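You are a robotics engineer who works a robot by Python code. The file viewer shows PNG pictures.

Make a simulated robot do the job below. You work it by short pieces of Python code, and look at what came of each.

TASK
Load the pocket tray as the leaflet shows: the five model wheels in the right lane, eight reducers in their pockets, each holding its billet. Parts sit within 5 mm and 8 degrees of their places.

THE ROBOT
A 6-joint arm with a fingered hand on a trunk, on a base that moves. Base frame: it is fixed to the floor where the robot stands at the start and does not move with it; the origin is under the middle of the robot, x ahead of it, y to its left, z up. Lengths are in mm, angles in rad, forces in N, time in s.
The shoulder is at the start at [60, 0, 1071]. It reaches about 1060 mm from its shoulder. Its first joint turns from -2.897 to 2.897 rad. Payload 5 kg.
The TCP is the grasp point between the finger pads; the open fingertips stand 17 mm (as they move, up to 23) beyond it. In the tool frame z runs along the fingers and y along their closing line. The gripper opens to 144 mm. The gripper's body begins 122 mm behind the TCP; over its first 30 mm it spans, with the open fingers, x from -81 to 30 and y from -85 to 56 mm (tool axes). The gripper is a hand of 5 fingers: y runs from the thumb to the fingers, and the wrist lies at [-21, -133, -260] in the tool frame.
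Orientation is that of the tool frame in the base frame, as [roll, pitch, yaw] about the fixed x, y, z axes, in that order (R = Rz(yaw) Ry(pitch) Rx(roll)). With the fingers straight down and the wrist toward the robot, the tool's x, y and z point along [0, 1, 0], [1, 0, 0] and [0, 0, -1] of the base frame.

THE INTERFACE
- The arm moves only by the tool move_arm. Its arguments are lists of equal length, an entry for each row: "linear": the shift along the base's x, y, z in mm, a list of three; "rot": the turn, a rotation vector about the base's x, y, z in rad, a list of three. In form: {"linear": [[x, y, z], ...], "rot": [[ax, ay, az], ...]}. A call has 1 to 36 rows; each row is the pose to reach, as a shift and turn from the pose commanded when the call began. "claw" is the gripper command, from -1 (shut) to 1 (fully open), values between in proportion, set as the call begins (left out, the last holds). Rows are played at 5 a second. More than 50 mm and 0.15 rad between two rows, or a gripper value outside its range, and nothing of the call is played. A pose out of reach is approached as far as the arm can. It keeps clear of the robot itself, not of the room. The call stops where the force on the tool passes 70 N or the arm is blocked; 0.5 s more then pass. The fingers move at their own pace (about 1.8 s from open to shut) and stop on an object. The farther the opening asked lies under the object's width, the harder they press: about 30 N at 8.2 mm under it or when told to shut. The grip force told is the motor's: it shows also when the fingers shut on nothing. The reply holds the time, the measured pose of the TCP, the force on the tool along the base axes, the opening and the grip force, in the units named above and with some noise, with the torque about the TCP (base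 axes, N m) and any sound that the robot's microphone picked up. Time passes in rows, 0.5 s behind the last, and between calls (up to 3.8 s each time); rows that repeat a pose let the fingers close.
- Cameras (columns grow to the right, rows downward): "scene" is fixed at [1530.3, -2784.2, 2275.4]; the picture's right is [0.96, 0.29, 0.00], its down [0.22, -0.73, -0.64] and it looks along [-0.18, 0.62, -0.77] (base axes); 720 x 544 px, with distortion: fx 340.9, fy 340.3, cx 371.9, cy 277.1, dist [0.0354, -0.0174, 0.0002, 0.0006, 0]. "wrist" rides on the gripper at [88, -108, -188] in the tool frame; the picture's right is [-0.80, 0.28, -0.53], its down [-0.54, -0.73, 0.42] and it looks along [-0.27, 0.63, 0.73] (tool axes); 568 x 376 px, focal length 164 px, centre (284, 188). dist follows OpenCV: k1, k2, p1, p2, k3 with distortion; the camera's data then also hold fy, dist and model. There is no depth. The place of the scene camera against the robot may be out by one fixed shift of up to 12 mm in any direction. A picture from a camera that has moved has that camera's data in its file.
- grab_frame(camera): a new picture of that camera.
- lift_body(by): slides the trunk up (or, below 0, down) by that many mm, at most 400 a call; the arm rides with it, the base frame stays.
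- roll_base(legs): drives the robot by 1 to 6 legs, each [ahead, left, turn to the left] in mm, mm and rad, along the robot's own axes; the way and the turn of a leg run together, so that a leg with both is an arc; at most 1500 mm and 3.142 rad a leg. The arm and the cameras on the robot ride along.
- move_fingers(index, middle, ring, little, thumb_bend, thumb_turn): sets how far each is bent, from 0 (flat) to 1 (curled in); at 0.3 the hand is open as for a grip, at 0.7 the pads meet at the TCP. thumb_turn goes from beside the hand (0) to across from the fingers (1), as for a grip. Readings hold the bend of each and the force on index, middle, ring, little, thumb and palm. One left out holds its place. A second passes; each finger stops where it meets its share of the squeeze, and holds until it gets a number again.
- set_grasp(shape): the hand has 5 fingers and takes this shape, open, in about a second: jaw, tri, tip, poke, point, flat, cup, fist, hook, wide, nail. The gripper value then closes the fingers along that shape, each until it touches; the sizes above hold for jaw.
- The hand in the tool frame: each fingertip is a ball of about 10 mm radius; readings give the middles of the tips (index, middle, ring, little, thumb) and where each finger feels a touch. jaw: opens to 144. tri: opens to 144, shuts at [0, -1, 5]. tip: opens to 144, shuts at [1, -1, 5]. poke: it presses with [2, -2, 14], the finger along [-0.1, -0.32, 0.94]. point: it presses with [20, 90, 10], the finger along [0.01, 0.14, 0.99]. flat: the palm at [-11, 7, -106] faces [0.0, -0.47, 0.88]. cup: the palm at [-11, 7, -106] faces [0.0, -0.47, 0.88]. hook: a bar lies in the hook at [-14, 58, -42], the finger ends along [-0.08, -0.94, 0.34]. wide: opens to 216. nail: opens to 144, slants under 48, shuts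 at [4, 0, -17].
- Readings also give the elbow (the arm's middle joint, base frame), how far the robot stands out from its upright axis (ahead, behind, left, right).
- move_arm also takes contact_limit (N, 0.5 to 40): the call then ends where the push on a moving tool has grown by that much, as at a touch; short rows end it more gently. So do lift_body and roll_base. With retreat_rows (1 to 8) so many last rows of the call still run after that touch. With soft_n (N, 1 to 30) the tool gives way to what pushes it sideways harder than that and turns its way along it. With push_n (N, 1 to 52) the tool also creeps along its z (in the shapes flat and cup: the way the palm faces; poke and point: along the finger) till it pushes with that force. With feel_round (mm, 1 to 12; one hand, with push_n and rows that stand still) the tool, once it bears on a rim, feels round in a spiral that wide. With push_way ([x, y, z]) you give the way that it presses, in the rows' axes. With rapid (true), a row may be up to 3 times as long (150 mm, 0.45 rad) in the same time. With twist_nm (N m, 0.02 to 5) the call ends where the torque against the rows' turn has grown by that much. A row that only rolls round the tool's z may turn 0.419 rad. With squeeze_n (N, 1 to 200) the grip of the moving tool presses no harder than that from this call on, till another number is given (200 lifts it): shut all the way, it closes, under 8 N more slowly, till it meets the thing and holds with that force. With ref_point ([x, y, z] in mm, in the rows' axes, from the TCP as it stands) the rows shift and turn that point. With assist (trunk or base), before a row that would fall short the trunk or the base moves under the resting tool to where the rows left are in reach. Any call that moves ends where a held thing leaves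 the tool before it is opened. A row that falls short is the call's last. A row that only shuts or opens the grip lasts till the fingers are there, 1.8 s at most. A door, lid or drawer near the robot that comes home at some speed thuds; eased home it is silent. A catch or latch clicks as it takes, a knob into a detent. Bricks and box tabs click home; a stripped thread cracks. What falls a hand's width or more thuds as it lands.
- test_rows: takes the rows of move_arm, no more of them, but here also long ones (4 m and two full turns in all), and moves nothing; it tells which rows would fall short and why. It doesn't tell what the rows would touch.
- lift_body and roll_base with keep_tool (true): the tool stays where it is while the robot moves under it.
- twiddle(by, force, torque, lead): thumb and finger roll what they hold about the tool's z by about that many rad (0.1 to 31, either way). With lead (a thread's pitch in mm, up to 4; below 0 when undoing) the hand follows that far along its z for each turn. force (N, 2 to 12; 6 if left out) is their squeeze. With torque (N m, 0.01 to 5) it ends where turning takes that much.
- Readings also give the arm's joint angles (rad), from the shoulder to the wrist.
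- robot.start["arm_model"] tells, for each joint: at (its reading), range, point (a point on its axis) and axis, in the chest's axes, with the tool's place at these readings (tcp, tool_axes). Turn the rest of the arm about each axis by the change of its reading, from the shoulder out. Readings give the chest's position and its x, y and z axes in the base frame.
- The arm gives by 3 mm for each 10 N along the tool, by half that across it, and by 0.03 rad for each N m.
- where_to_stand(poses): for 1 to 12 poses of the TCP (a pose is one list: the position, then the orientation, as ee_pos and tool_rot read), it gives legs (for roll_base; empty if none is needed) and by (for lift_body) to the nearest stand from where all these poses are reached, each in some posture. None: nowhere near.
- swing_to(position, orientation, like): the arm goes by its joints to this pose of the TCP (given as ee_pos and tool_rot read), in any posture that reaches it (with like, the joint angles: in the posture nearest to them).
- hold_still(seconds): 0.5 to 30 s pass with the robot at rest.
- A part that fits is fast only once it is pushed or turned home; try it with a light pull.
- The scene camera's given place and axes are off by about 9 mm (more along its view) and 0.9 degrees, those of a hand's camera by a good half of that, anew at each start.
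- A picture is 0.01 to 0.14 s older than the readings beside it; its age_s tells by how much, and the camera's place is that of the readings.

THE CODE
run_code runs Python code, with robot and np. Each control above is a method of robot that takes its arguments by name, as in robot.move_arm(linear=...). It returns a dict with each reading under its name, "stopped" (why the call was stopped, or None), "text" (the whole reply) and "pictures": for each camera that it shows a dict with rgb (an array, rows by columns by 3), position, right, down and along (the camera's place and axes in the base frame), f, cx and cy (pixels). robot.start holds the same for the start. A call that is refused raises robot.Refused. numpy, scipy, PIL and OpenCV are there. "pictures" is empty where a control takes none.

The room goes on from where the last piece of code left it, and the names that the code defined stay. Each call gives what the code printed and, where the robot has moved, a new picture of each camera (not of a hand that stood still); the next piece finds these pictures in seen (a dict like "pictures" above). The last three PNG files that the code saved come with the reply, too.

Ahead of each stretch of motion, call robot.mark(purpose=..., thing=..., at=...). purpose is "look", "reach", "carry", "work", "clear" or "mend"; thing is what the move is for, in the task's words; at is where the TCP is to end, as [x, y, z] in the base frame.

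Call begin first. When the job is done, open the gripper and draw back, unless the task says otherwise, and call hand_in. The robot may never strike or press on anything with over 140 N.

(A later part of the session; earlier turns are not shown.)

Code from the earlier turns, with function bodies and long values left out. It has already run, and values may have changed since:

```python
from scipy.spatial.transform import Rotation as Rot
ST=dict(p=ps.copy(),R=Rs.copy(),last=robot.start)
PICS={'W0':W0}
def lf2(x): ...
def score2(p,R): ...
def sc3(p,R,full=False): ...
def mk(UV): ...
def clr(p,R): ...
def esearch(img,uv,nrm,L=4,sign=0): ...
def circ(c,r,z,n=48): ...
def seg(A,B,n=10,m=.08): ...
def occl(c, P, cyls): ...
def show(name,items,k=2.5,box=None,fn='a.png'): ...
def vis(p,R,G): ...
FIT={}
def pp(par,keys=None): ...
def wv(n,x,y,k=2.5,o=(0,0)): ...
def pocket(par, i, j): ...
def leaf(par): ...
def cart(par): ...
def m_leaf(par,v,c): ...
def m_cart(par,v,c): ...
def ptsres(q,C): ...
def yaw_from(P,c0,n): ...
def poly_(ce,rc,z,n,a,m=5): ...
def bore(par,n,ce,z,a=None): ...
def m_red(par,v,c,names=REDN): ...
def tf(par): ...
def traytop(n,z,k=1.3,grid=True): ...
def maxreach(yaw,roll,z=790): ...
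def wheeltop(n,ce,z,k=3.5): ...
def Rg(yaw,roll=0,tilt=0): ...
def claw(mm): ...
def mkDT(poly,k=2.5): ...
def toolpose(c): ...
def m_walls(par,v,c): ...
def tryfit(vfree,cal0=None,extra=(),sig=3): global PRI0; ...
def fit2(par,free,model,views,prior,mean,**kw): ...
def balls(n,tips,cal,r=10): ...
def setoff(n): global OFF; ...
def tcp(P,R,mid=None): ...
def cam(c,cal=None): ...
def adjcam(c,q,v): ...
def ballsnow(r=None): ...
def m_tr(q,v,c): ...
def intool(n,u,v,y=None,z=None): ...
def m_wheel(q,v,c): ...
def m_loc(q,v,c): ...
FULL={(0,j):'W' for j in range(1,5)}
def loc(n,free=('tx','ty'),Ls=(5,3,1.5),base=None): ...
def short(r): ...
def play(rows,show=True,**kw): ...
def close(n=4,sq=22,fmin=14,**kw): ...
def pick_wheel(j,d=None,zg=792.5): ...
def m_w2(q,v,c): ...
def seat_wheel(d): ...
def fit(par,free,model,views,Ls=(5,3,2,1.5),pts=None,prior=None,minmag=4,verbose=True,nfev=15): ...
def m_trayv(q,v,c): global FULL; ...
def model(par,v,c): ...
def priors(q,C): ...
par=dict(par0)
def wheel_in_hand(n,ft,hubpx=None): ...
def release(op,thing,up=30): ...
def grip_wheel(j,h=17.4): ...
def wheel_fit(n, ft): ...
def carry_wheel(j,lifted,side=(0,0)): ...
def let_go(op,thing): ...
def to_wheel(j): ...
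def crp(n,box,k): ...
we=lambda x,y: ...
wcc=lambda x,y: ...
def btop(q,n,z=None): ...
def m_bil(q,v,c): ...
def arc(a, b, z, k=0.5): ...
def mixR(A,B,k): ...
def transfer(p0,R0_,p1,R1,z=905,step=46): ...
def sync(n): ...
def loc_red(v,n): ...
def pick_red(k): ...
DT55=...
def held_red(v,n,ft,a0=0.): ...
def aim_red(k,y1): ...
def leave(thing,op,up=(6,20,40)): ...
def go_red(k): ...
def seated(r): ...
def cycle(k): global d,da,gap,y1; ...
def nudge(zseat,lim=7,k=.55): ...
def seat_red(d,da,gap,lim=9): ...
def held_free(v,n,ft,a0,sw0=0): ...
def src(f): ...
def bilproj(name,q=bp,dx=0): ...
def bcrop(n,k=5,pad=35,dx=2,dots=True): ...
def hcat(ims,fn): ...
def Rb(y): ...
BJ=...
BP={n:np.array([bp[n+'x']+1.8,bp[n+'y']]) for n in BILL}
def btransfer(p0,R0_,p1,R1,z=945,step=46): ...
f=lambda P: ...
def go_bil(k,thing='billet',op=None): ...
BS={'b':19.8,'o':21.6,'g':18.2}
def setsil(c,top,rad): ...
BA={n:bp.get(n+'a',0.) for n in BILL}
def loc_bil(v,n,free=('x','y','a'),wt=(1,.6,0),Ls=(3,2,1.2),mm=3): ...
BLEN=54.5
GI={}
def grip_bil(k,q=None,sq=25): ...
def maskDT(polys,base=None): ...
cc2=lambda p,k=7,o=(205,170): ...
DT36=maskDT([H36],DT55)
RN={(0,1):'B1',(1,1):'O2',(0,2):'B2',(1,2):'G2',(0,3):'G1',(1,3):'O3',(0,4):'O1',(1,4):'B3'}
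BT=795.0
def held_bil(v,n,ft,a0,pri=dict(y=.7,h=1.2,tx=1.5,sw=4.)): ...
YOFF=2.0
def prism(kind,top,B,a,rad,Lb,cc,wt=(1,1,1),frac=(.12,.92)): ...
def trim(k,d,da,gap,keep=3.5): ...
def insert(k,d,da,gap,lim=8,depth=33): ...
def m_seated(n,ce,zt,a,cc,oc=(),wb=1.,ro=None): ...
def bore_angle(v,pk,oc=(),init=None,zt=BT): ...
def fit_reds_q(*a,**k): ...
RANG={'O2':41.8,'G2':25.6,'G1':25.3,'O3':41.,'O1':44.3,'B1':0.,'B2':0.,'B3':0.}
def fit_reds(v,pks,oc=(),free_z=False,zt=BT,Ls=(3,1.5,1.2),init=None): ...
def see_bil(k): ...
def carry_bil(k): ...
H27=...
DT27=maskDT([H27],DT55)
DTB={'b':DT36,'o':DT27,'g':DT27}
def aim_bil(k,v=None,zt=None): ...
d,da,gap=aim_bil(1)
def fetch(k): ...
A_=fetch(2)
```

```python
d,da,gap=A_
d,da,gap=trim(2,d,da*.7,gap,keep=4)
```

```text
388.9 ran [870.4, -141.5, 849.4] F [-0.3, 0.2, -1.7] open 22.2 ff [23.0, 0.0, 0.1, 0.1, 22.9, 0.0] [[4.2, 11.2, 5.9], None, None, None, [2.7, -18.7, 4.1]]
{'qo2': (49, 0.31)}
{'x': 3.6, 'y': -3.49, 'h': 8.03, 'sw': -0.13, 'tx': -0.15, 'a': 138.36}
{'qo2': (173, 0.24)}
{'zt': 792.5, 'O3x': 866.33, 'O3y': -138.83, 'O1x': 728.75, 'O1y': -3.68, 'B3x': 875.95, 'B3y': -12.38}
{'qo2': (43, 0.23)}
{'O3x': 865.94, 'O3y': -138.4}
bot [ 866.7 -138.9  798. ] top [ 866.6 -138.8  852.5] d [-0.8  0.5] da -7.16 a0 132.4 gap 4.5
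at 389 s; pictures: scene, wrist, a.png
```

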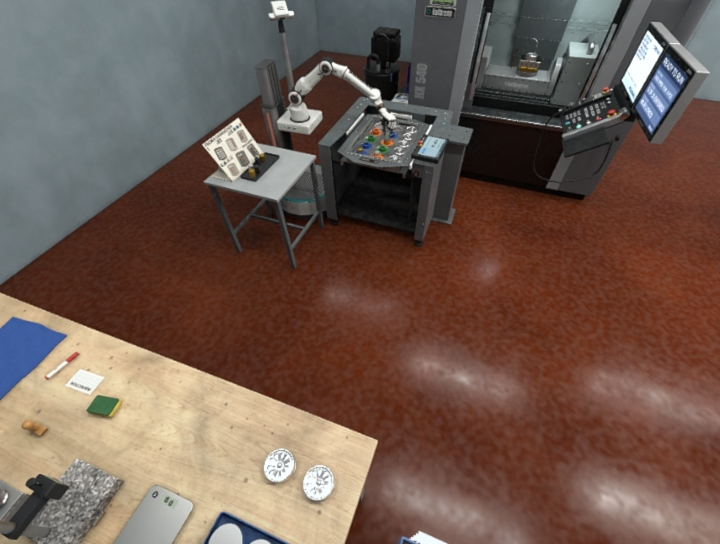

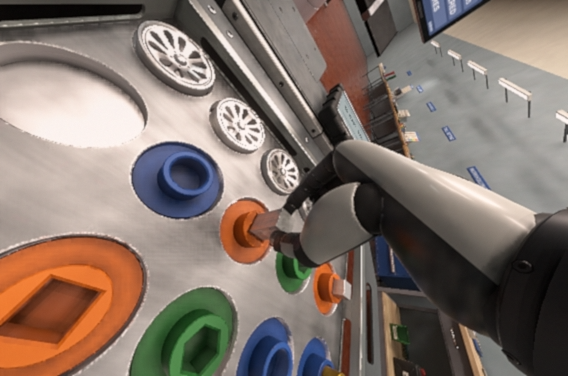

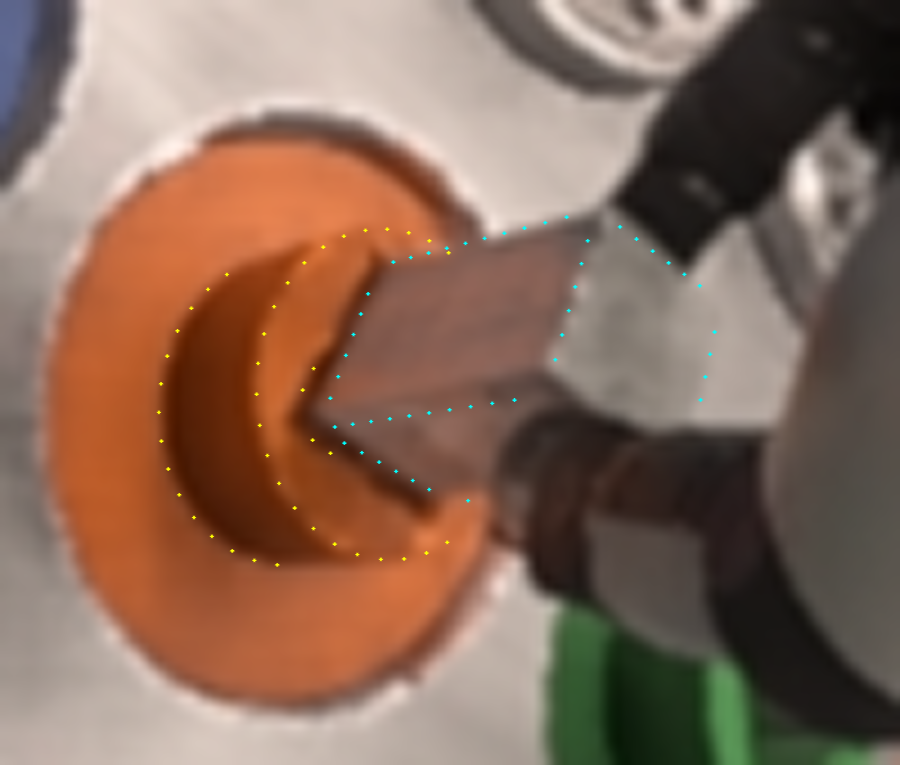

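```python
HB={}
def held_bil(v,n,ft,a0,pri=dict(y=.7,h=1.2,tx=1.5,sw=4.)):
    c=PICS[v];p_,R_=toolpose(c);ym=(ft[0][1]+ft[4][1])/2+YOFF;ey=R_[:,1];ex=np.cross(ey,[0,0,-1.]);ex/=np.linalg.norm(ex);piv=p_+R_@[0.5,0,4.6]
    def geo(q):
        B=Rot.from_rotvec(ey*np.radians(q['sw'])+ex*np.radians(q['tx'])).as_matrix();return piv+ex*q['x']+ey*q['y']+B@[0,0,q['h']],B
    q=dict(x=(ft[0][0]+ft[4][0])/2-.5,y=ym,h=8.,sw=0.,tx=0.,a=a0);setsil(cam(c),piv,BS[n[0]]);fr=[k for k in q if k!='a' or n[0]!='b']
    m=lambda q,v,cc:prism(n[0],*geo(q),q['a'],BS[n[0]],BLEN,cc,(1,.8,.8));mean=dict(y=ym,h=8.5,tx=0.,sw=0.,a=a0);pri=dict(pri,a=2.)
    if n in HB and v[0]!='p': q.update({k:HB[n][k] for k in('x','y','h','sw','tx')});q['a']=a0+HB[n]['da']
    else: q=fit2(q,['x','y','h'],m,[v],pri,mean,Ls=(3,2),minmag=2.5,verbose=False)
    q=fit2(q,fr,m,[v],pri,mean,Ls=(1.3,1.),minmag=2.5);pp(q);top,B=geo(q)
    if v[0]=='p': HB[n]=dict(q,da=q['a']-a0)
    return top,top-B[:,2]*BLEN,q
held_bil('po2','o2',[[3.3,16.5,6.1],0,0,0,[2.8,-26.5,4.3]],131.2,dict(y=.7,h=1.5,tx=1.,sw=1.5))
d,da,gap=aim_bil(2,'qo2')
```

```text
{'po2': (49, 0.2)}
{'x': 3.33, 'y': -2.46, 'h': 7.51, 'sw': 0.09, 'tx': 0.11, 'a': 129.64}
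{'qo2': (49, 0.2)}
{'x': 3.1, 'y': -2.42, 'h': 7.42, 'sw': 0.02, 'tx': 0.58, 'a': 130.49}
{'qo2': (174, 0.24)}
{'zt': 792.47, 'O3x': 866.33, 'O3y': -138.85, 'O1x': 728.74, 'O1y': -3.69, 'B3x': 875.96, 'B3y': -12.38}
{'qo2': (44, 0.21)}
{'O3x': 865.95, 'O3y': -138.41}
bot [ 867.2 -139.3  797.4] top [ 867.7 -139.3  851.9] d [-1.2  0.9] da 0.71 a0 132.4 gap 3.9
at 389 s; pictures: a.png
```

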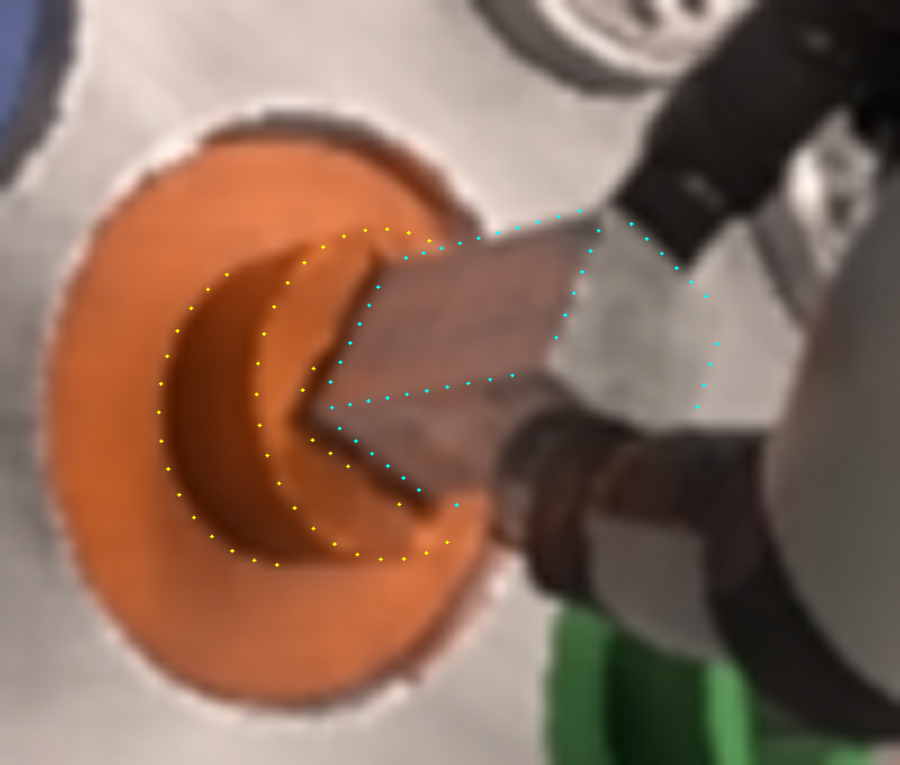

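```python
s=insert(2,d*.8,0.3,gap,lim=6,depth=30)
show('so2',[],8,(215,175,330,280),'c.png')
A_=fetch(3) if s>23.5 else None
```

```text
391.8 STOP [871.4, -139.1, 819.7] F [-0.2, -0.6, 1.9] open 22.0 ff [23.1, 0.0, 0.1, 0.0, 23.5, 0.0] [[2.8, 11.4, 5.6], None, None, None, [2.2, -18.8, 4.3]]
sank 25.5 [-0.02, 0.01, -0.02]
  394.4 ran [869.9, -139.1, 859.4] F [0.3, -0.5, 0.3] open 54.3 ff [0.1, 0.0, 0.0, 0.1, 0.0, 0.0] 
err 0.0 maxdq 0.61 end [ 1.6  0.3  0.   2.1 -1.2  0.7  1.1] min [-0.1 -0.1  0.   1.4 -1.2  0.6 -0.1] max [ 1.6  0.7  0.   2.4 -0.5  0.8  1.1]
  400.6 ran [-5.5, -688.7, 856.7] F [0.2, 0.1, 0.3] open 54.3 ff [0.0, 0.0, 0.0, 0.0, 0.0, 0.0] 
{'rb2': (47, 0.3)}
{'x': -7.0, 'y': -687.98, 'z': 820.7, 'a': 0.0, 'r': 19.8, 'L': 54.5}
cmd-meas [-0.3  1.5  1.7] rot [-0.  -2.  -3.4]
yaw -143 move [ -0.3  -0.5 -39.8]
  401.9 ran [-7.5, -688.8, 817.4] F [1.3, 1.1, -0.3] open 54.3 ff [0.0, 0.1, 0.0, 0.0, 0.0, 0.0] 
  403.8 ran [-6.9, -689.3, 818.2] F [-0.9, 0.3, -0.6] open 33.5 ff [23.7, 0.0, 0.0, 0.0, 23.8, 0.1] [[1.3, 17.5, 6.8], None, None, None, [0.2, -22.0, 4.1]]
[2.6, 23.7, 5.8] [0.8, -30.2, 3.7]
err 0.0 maxdq 0.26 end [-0.   0.5  0.   1.9 -1.1  0.6  0.9] min [-0.  -0.   0.   1.8 -1.3  0.6  0.7] max [ 1.6  0.5  0.   2.2 -1.   0.9  1.3]
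  410.8 ran [711.4, -249.3, 856.0] F [-0.1, 0.1, -5.4] open 32.8 ff [23.0, 0.0, 0.1, 0.0, 23.1, 0.0] [[1.9, 17.2, 4.6], None, None, None, [0.6, -21.0, 3.6]]
yaw -40 [0.9, 23.6, 5.8] [0.8, -28.8, 3.9]
{'pb2': (35, 0.16)}
{'x': 0.21, 'y': -1.16, 'h': 7.03, 'sw': 1.33, 'tx': 0.33, 'a': 103.0}
{'pb2': (245, 0.17)}
{'zt': 794.15, 'B2x': 712.78, 'B2y': -251.41, 'G2x': 859.66, 'G2y': -261.93, 'G1x': 721.88, 'G1y': -127.55, 'O1x': 729.47, 'O1y': -4.83, 'B3x': 876.26, 'B3y': -13.53}
{'pb2': (51, 0.21)}
{'B2x': 713.03, 'B2y': -251.11}
bot [ 710.6 -248.   805.7] top [ 710.  -249.1  860.2] d [ 2.5 -3.1] da 0.0 a0 103.0 gap 11.1
at 411 s; pictures: scene, wrist, c.png, b.png, a.png
```

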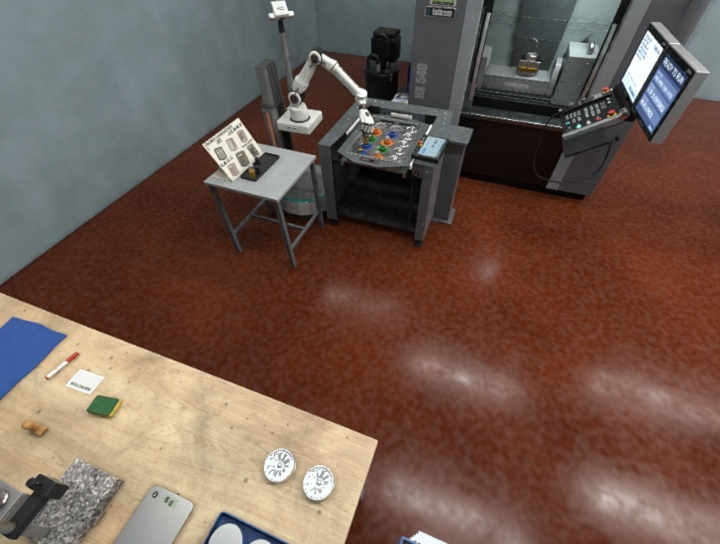

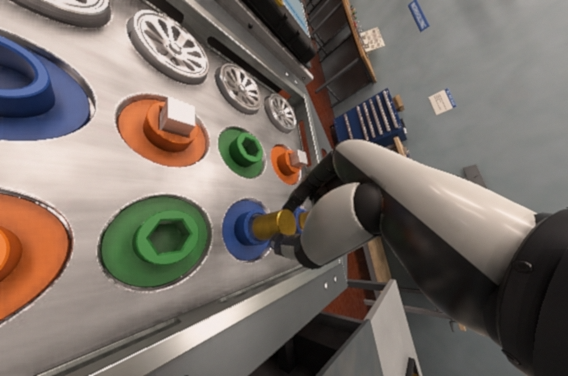

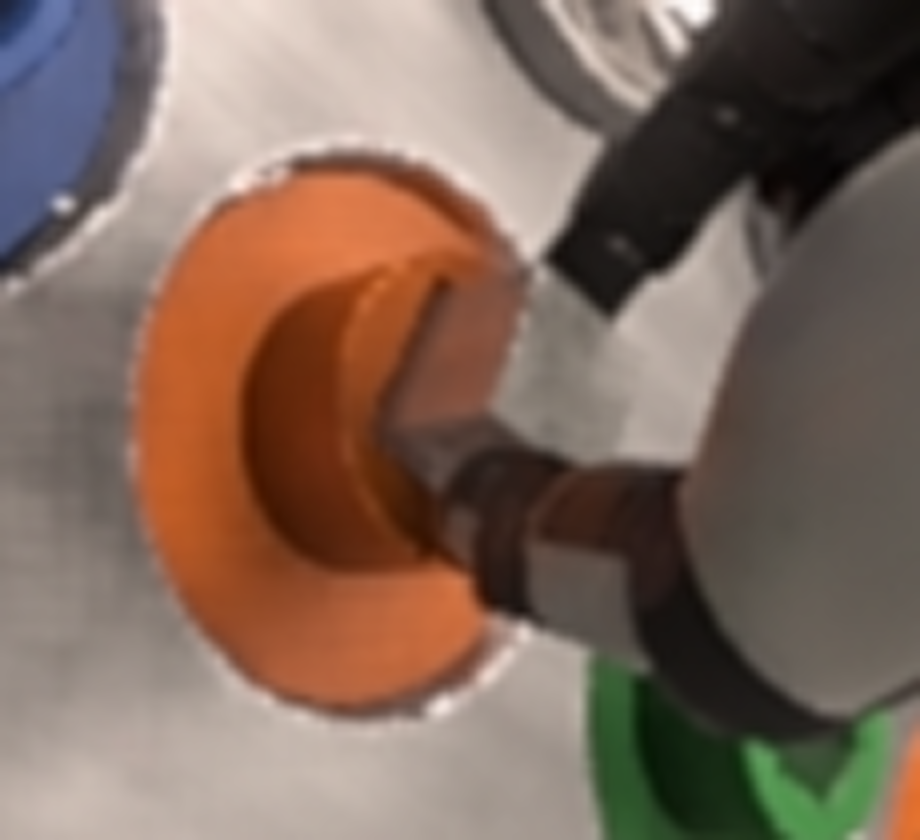

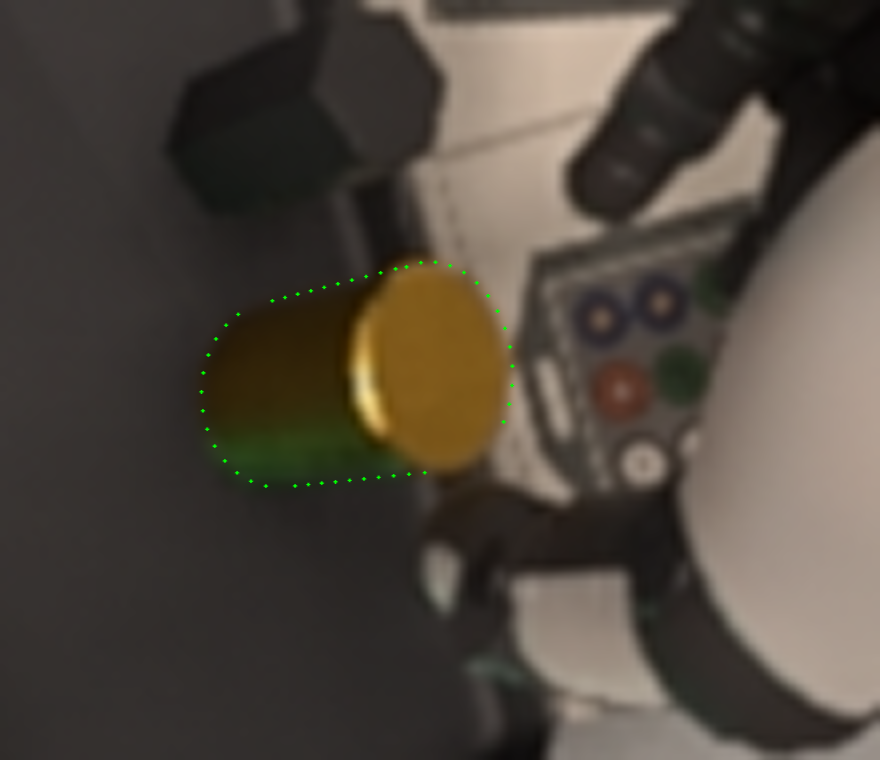

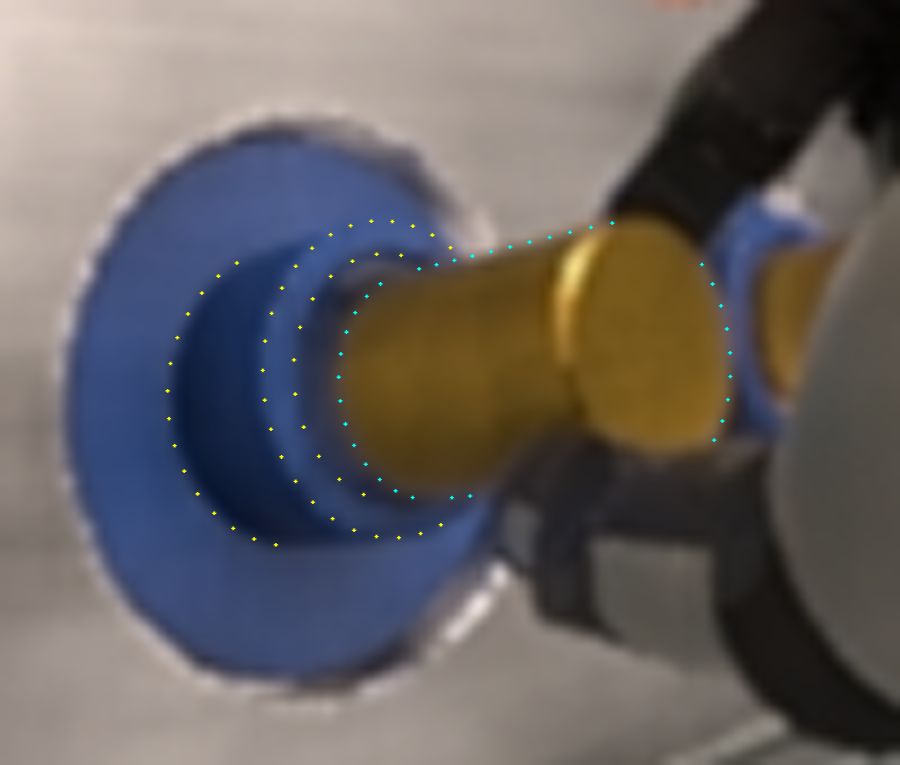

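```python
d,da,gap=A_
s=insert(3,d*1.05,0.,gap,lim=8,depth=30)
show('sb2',[],8,(215,175,330,280),'c.png')
q=loc_bil('rb2','g1',wt=(1,.6,.3),mm=2);BP['g1']=np.array([q['x'],q['y']]);BA['g1']=q['a']
if s>23.5:
    FULL[(0,2)]='B';BJ[4]=('g1',(1,2),round(q['a']-150,1),-64);print(BJ[4]);ok=go_bil(4);q=see_bil(4)
```

```text
413.8 STOP [717.2, -252.1, 820.8] F [-0.5, 1.2, -3.3] open 32.6 ff [21.8, 0.1, 0.1, 0.1, 23.9, 0.0] [[2.0, 17.5, 4.9], None, None, None, [0.4, -22.8, 4.2]]
sank 25.3 [-0.04, 0.02, 0.04]
{'rb2': (72, 0.12)}
{'x': -16.33, 'y': -742.77, 'z': 820.7, 'a': -8.36, 'r': 18.2, 'L': 54.5}
('g1', (1, 2), np.float64(-158.4), -64)
  416.3 ran [714.4, -252.3, 860.2] F [0.0, 0.2, 0.5] open 48.9 ff [0.1, 0.1, 0.0, 0.1, 0.0, 0.1] 
err 0.0 maxdq 0.32 end [ 1.6  0.5  0.   1.8 -1.1  0.9  1.1] min [-0.   0.1  0.   1.8 -1.1  0.7  0.9] max [ 1.6  0.5  0.   2.1 -1.   0.9  1.1]
  422.1 ran [-19.7, -745.2, 856.4] F [0.4, 0.6, 1.4] open 46.9 ff [0.1, 0.1, 0.0, 0.0, 0.1, 0.0] 
{'rg1': (71, 0.11)}
{'x': -16.94, 'y': -742.81, 'z': 820.7, 'a': -9.19, 'r': 18.2, 'L': 54.5}
at 422 s; pictures: scene, wrist, c.png, a.png
```

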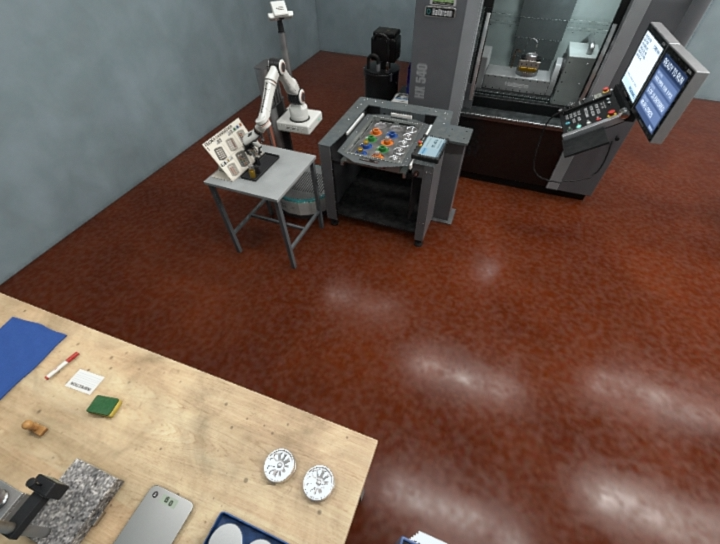

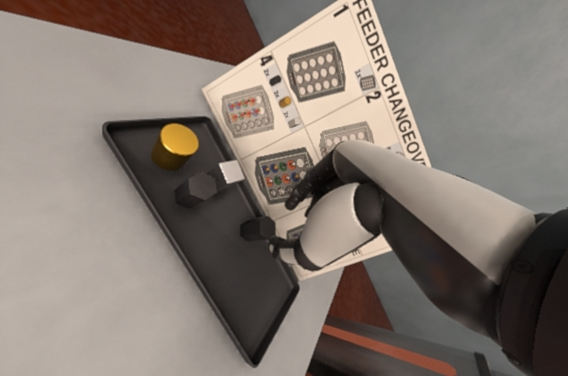

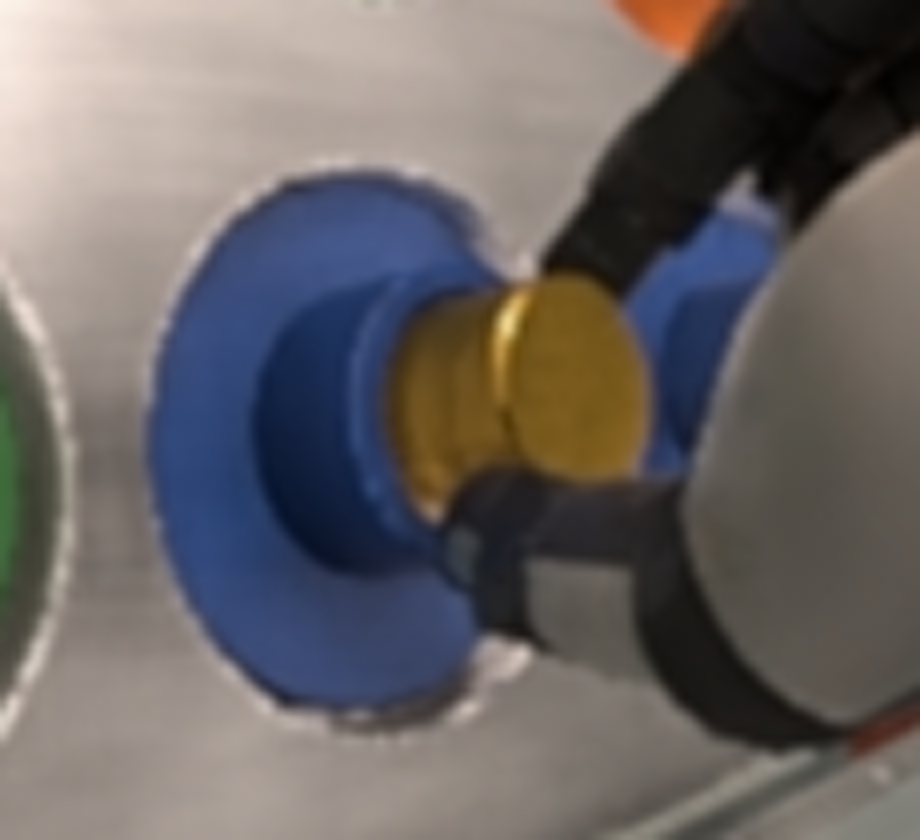

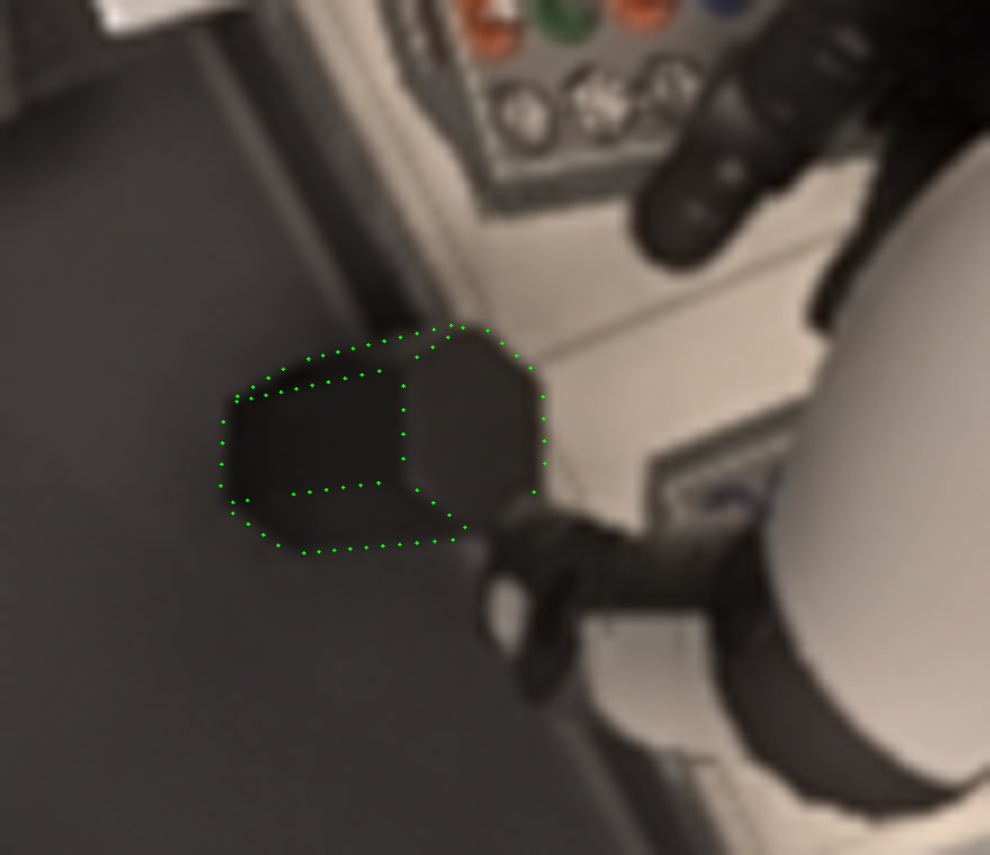

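```python
ok=grip_bil(4,q);print(ok)
if ok and carry_bil(4): A_=aim_bil(4)
```

```text
cmd-meas [4.2 0.9 0.7] rot [-1.8  4.  -3.6]
yaw -159.1890528677124 move [  3.7   0.1 -42.1]
  423.5 ran [-15.6, -743.4, 814.1] F [0.0, 0.6, 0.2] open 46.9 ff [0.0, 0.0, 0.0, 0.0, 0.0, 0.1] 
  425.6 ran [-15.5, -743.4, 814.2] F [0.3, 1.3, 0.8] open 26.7 ff [22.4, 0.0, 0.1, 0.1, 22.4, 0.0] [[0.2, 13.9, 6.2], None, None, None, [-0.1, -16.9, 4.4]]
[1.0, 21.6, 5.9] [-0.6, -25.2, 3.8]
True
err 0.0 maxdq 0.26 end [-0.1  1.   0.   1.  -1.   1.3  0.7] min [-0.1  0.1  0.   0.9 -1.1  0.9  0.7] max [ 1.6  1.   0.   2.1 -1.   1.4  1.2]
  433.2 ran [861.3, -259.5, 851.7] F [-0.1, 0.2, -4.1] open 26.7 ff [21.6, 0.0, 0.0, 0.1, 21.6, 0.0] [[0.3, 15.3, 5.7], None, None, None, [1.5, -16.1, 3.6]]
yaw -64.39999999999999 [1.0, 21.6, 5.9] [1.4, -23.9, 3.8]
{'pg1': (53, 0.23)}
{'x': 0.74, 'y': 1.09, 'h': 9.93, 'sw': 0.01, 'tx': -0.13, 'a': 84.96}
{'pg1': (71, 0.16)}
{'zt': 796.75, 'G2x': 856.24, 'G2y': -259.16, 'G1x': 719.87, 'G1y': -126.75, 'O1x': -230562.69, 'O1y': 117329.21, 'B3x': 875.3, 'B3y': -15.23}
{'pg1': (51, 0.18)}
{'G2x': 855.9, 'G2y': -260.06}
bot [ 859.8 -259.5  803.9] top [ 859.7 -259.4  858.4] d [-3.9 -0.6] da 0.64 a0 85.6 gap 8.7
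at 433 s; pictures: scene, wrist, a.png
```

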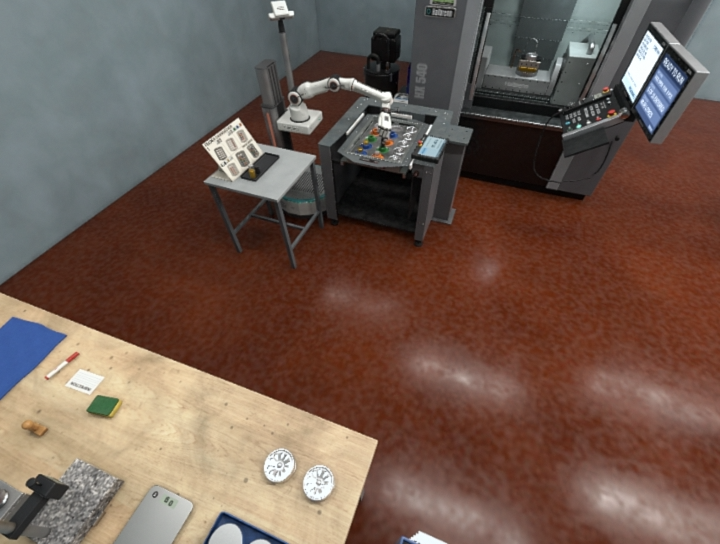

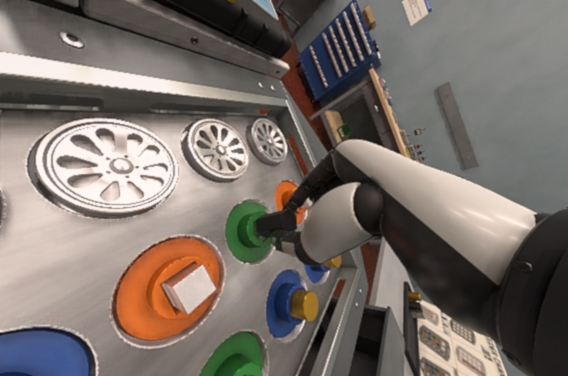

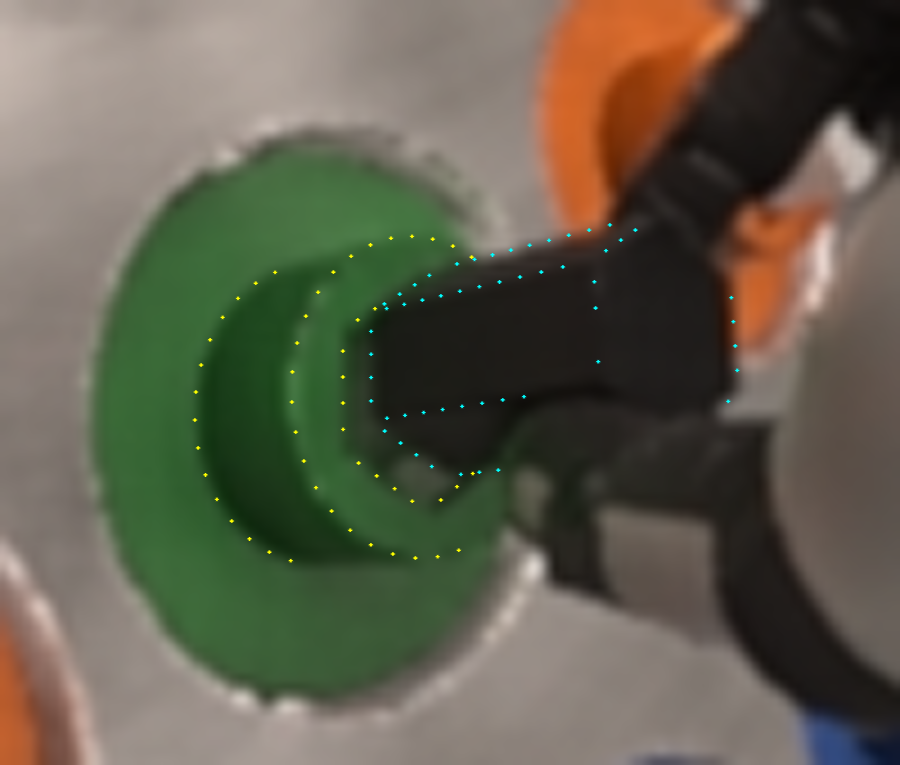

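```python
def settle(k,A_,lim):
    d,da,gap=A_
    if np.linalg.norm(d)>2.6 or abs(da)>2:
        d,da,gap=trim(k,d,da,gap,keep=4.5)
        if np.linalg.norm(d)>2.6 or abs(da)>2.2: print('check');return 0
        d=d*.85;da=da*.6
    s=insert(k,d,da,gap,lim=lim,depth=30);show('s'+BJ[k][0],[],8,(215,175,330,280),'c.png');return s
s=settle(4,A_,7)
```

```text
433.9 ran [857.0, -260.3, 848.9] F [-0.2, -0.4, -3.8] open 26.7 ff [21.6, 0.1, 0.0, 0.0, 21.5, 0.0] [[1.3, 15.9, 5.2], None, None, None, [0.9, -16.0, 3.6]]
{'qg1': (52, 0.17)}
{'x': -0.15, 'y': 1.53, 'h': 9.31, 'sw': 0.9, 'tx': -0.62, 'a': 83.6}
{'qg1': (72, 0.18)}
{'zt': 796.07, 'G2x': 857.14, 'G2y': -260.2, 'G1x': 720.86, 'G1y': -127.14, 'O1x': -175646.2, 'O1y': 156287.59, 'B3x': 873.78, 'B3y': -13.63}
{'qg1': (54, 0.2)}
{'G2x': 856.97, 'G2y': -260.81}
bot [ 857.5 -261.8  799.8] top [ 856.4 -261.6  854.3] d [-0.5  1. ] da 2.0 a0 86.2 gap 4.7
  436.3 ran [857.5, -258.3, 816.1] F [-0.2, -0.7, -0.4] open 26.8 ff [22.3, 0.0, 0.1, 0.0, 22.1, 0.0] [[-0.1, 15.6, 5.3], None, None, None, [1.8, -16.3, 3.9]]
sank 28.5 [0.01, 0.01, 0.0]
at 436 s; pictures: scene, wrist, a.png, c.png
```

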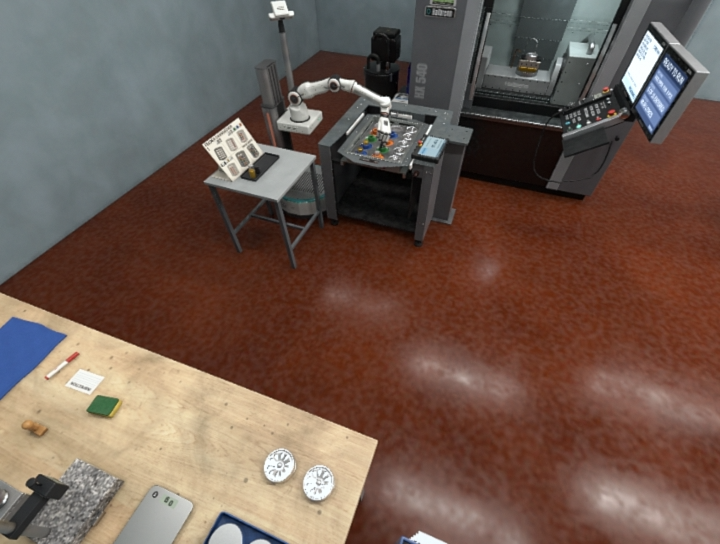

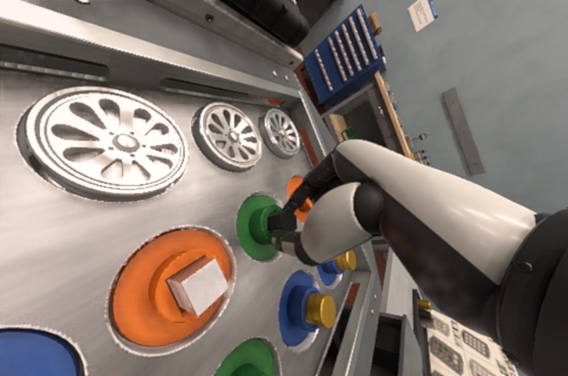

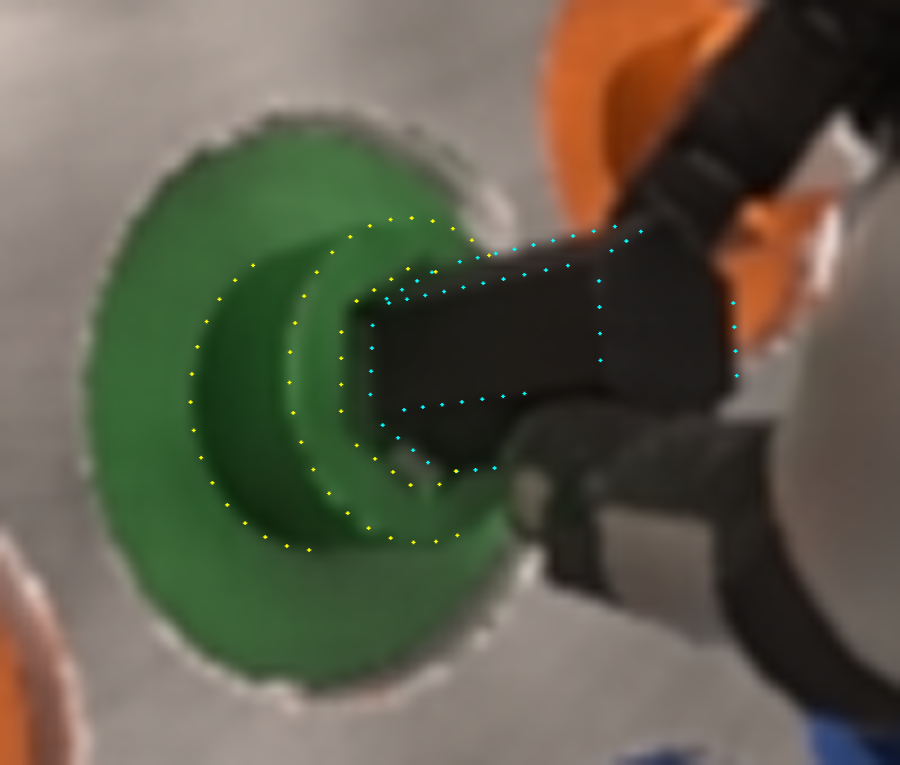

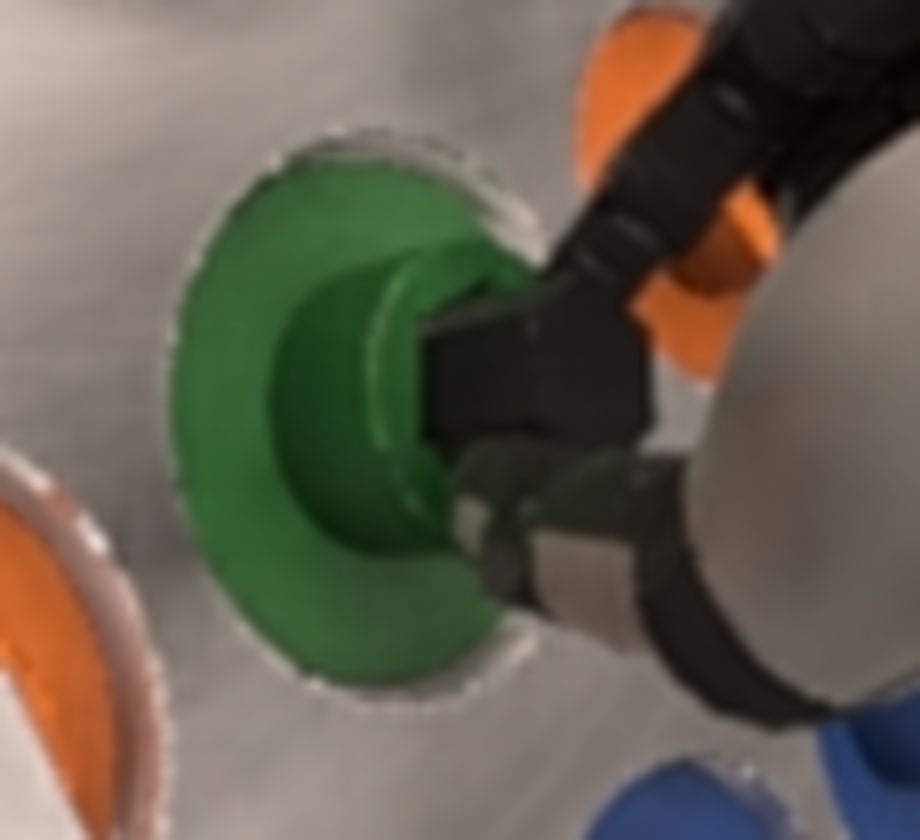

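```python
for n in('o3','g2','b3'): q=loc_bil('rg1',n,wt=(1,.6,.3),mm=2)
print(bore_angle('qo2',(0,4)),bore_angle('so2',(0,4)),bore_angle('pb2',(0,3)))
BJ[5]=('o3',(0,4),-101,-1)
A_=fetch(5)
```

```text
{'rg1': (43, 0.32)}
{'x': -13.8, 'y': -841.2, 'z': 820.7, 'a': 39.67, 'r': 21.6, 'L': 54.5}
{'rg1': (62, 0.09)}
{'x': 33.35, 'y': -841.37, 'z': 820.7, 'a': 2.98, 'r': 18.2, 'L': 54.5}
{'rg1': (52, 0.15)}
{'x': 24.94, 'y': -900.77, 'z': 820.7, 'a': 0.0, 'r': 19.8, 'L': 54.5}
(np.float64(43.380646897234435), np.float64(0.25647495070717485), 38) (np.float64(43.234228045483256), np.float64(0.2584628092380154), 34) (np.float64(24.640528923475735), np.float64(0.570437983334852), 60)
  438.9 ran [855.9, -259.1, 854.6] F [1.1, 0.1, -1.1] open 48.4 ff [0.0, 0.0, 0.0, 0.0, 0.0, 0.0] 
err 0.0 maxdq 0.30 end [ 1.7  0.5  0.   1.8 -0.3  0.3 -0.3] min [-0.   0.1  0.   1.1 -1.   0.3 -0.3] max [ 1.7  0.9  0.   2.2 -0.3  1.2  0.9]
  445.1 ran [-11.4, -840.7, 856.8] F [0.2, 0.6, 0.2] open 48.4 ff [0.0, 0.0, 0.0, 0.1, 0.0, 0.0] 
{'ro3': (55, 0.09)}
{'x': -12.07, 'y': -842.95, 'z': 820.7, 'a': 34.57, 'r': 21.6, 'L': 54.5}
cmd-meas [-0.9 -0.9  0.8] rot [-2.9  3.4 -4.1]
yaw -100.42894596584969 move [  0.3  -3.7 -41.5]
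  446.5 ran [-10.4, -844.2, 815.1] F [0.1, -0.3, 0.1] open 48.4 ff [0.0, 0.0, 0.1, 0.0, 0.1, 0.0] 
  448.6 ran [-10.1, -844.7, 815.1] F [0.4, 0.3, 1.1] open 23.3 ff [24.1, 0.0, 0.1, 0.0, 24.0, 0.1] [[0.8, 14.0, 5.7], None, None, None, [0.1, -15.1, 3.6]]
[0.9, 19.9, 5.8] [-0.3, -23.3, 4.2]
err 0.0 maxdq 1.18 end [-0.4  0.5  0.   1.8 -0.8  0.4  0.5] min [-0.4 -0.1  0.   1.7 -0.8  0.2 -0.6] max [ 1.7  0.6  0.   2.3 -0.1  0.6  0.5]
  456.6 ran [728.5, -3.7, 852.3] F [-0.5, -0.6, -1.8] open 23.1 ff [22.9, 0.0, 0.1, 0.0, 22.9, 0.0] [[3.1, 13.7, 6.0], None, None, None, [3.6, -16.2, 4.0]]
  456.9 ran [728.6, -3.7, 852.1] F [-0.1, -1.2, -0.5] open 23.1 ff [23.0, 0.1, 0.0, 0.0, 22.9, 0.1] [[3.1, 13.7, 5.7], None, None, None, [3.4, -16.3, 4.0]]
yaw -0.700000000000017 [3.0, 19.5, 6.7] [2.8, -23.9, 3.8]
{'po3': (46, 0.2)}
{'x': -0.3, 'y': 0.56, 'h': 7.49, 'sw': 0.95, 'tx': 0.21, 'a': 132.59}
{'po3': (122, 0.16)}
{'zt': 790.42, 'O1x': 729.92, 'O1y': -6.65, 'B3x': 879.36, 'B3y': -16.21}
{'po3': (44, 0.15)}
{'O1x': 728.43, 'O1y': -4.74}
bot [728.2  -4.4 800.7] top [728.4  -5.3 855.2] d [ 0.2 -0.4] da 1.71 a0 134.3 gap 6.3
at 457 s; pictures: scene, wrist, b.png, a.png
```

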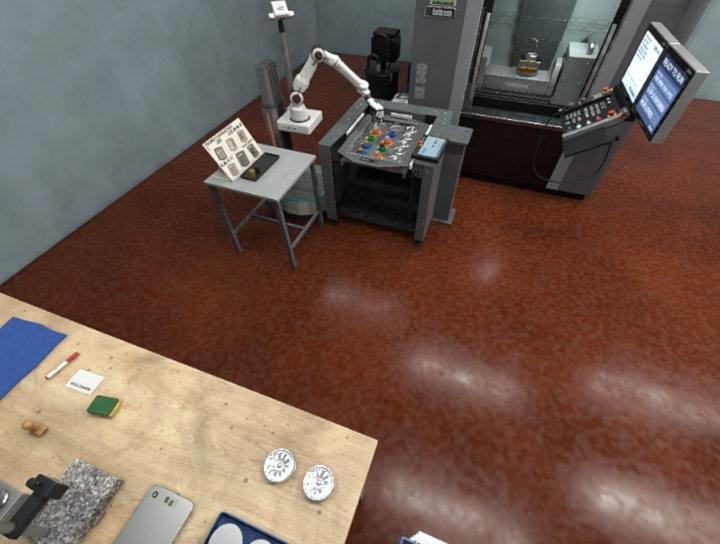

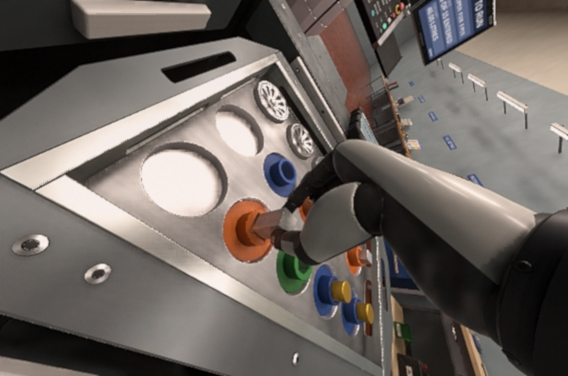

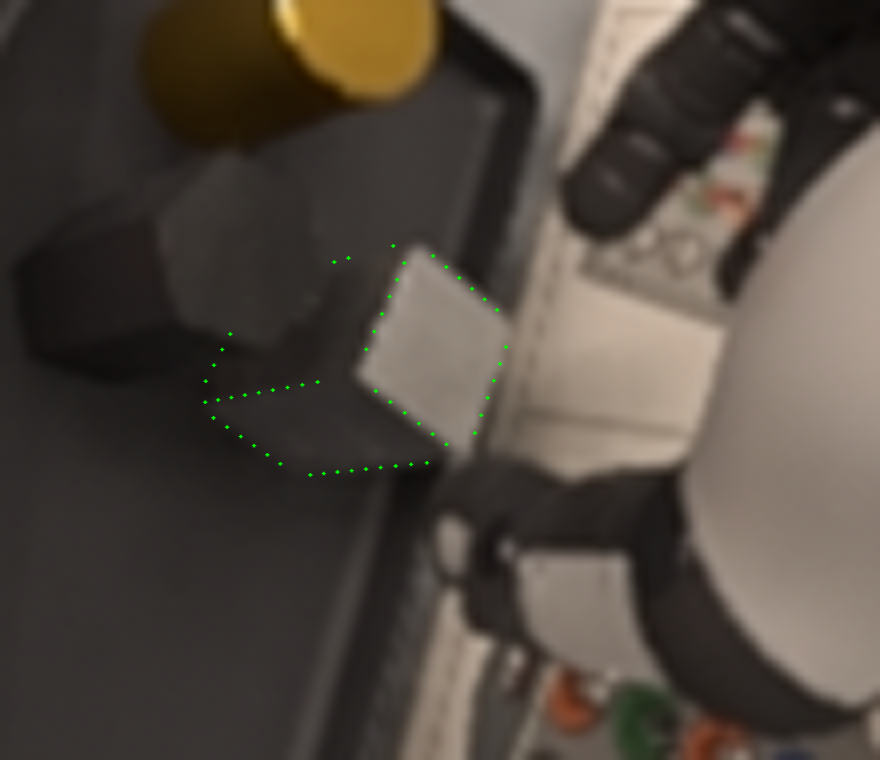

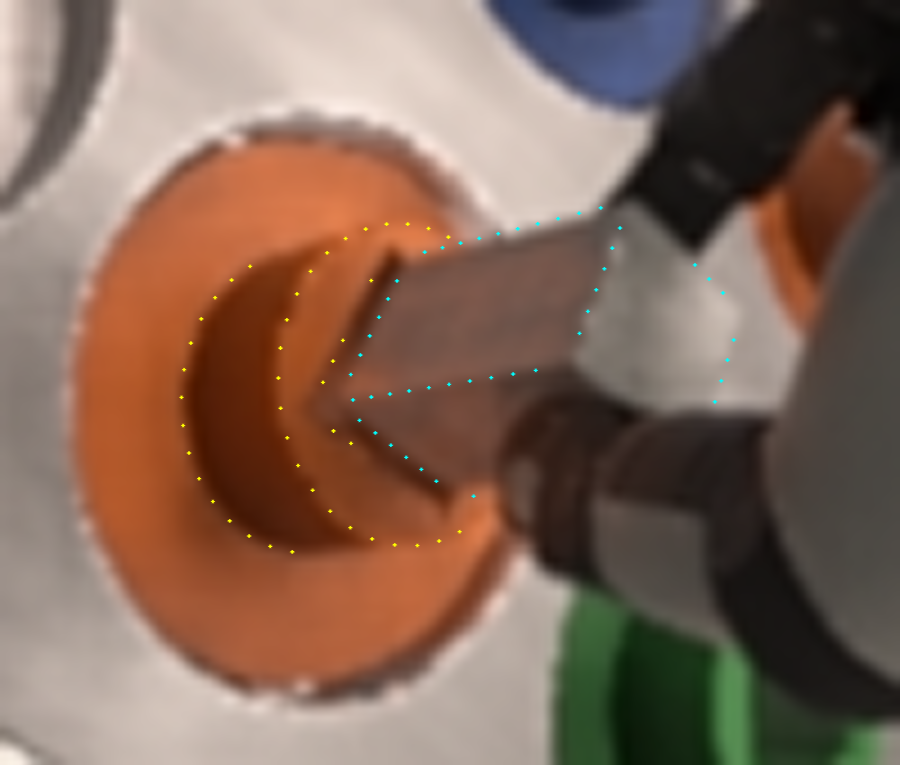

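```python
RANG['O1']=43.3;RANG['G1']=25.1
s=settle(5,(np.array([0.4,-0.6]),0.4,6.5),6)
BA['g2']=4.3;BP['g2']=np.array([34.,-841.5]);BJ[6]=('g2',(0,3),-145.7,-64)
A_=fetch(6) if s>23.5 else None
```

```text
459.0 ran [730.1, -4.2, 818.9] F [-1.9, -0.1, 4.5] open 23.4 ff [23.2, 0.0, 0.0, 0.0, 24.8, 0.0] [[2.8, 14.1, 5.5], None, None, None, [2.5, -15.2, 3.9]]
sank 26.6 [-0.04, 0.03, -0.01]
  462.6 ran [730.2, -4.2, 856.2] F [0.0, -0.6, 0.5] open 47.0 ff [0.0, 0.1, 0.0, 0.0, 0.0, 0.1] 
err 0.0 maxdq 0.51 end [ 1.5  0.6  0.   1.5 -1.   0.9  0.9] min [-0.4  0.1  0.   1.5 -1.   0.5  0.5] max [ 1.5  0.6  0.   2.2 -0.8  0.9  0.9]
  469.1 ran [36.5, -842.4, 859.5] F [1.0, 0.0, 0.0] open 47.0 ff [0.0, 0.0, 0.0, 0.0, 0.0, 0.0] 
{'rg2': (69, 0.13)}
{'x': 35.27, 'y': -843.16, 'z': 820.7, 'a': 5.45, 'r': 18.2, 'L': 54.5}
cmd-meas [-0.8  0.8 -1.7] rot [ 2.  -5.1  1.4]
yaw -144.5462824440003 move [  1.3  -0.3 -43.8]
  470.6 ran [36.9, -842.5, 814.4] F [0.9, -0.1, 0.3] open 47.0 ff [0.0, 0.0, 0.0, 0.0, 0.0, 0.1] 
  472.3 ran [37.3, -843.0, 814.2] F [-1.0, -0.2, 0.2] open 25.2 ff [23.4, 0.0, 0.0, 0.0, 23.2, 0.1] [[0.1, 14.5, 5.6], None, None, None, [0.3, -18.0, 3.8]]
[0.3, 20.3, 5.3] [-0.4, -27.0, 4.0]
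err 0.0 maxdq 0.26 end [-0.3  0.6  0.   1.6 -1.1  1.2  1.1] min [-0.3  0.2  0.   1.5 -1.1  0.9  0.8] max [ 1.5  0.7  0.   2.  -1.   1.3  1.1]
  479.8 ran [720.0, -126.2, 852.8] F [-0.5, 0.2, -4.4] open 24.2 ff [23.2, 0.0, 0.0, 0.0, 22.9, 0.0] [[-0.2, 15.2, 5.5], None, None, None, [-1.5, -16.8, 4.0]]
yaw -64.9 [0.3, 20.3, 5.3] [-0.8, -24.4, 4.1]
{'pg2': (54, 0.1)}
{'x': -0.9, 'y': 0.4, 'h': 8.4, 'sw': -1.18, 'tx': 0.18, 'a': 84.03}
{'pg2': (125, 0.24)}
{'zt': 795.11, 'G1x': 719.26, 'G1y': -127.71, 'B3x': 873.08, 'B3y': -12.66}
{'pg2': (53, 0.22)}
{'G1x': 719.18, 'G1y': -127.74}
bot [ 716.8 -126.   802.9] top [ 717.9 -125.7  857.4] d [ 2.4 -1.7] da 1.07 a0 85.1 gap 7.9
at 480 s; pictures: scene, wrist, c.png, b.png, a.png
```

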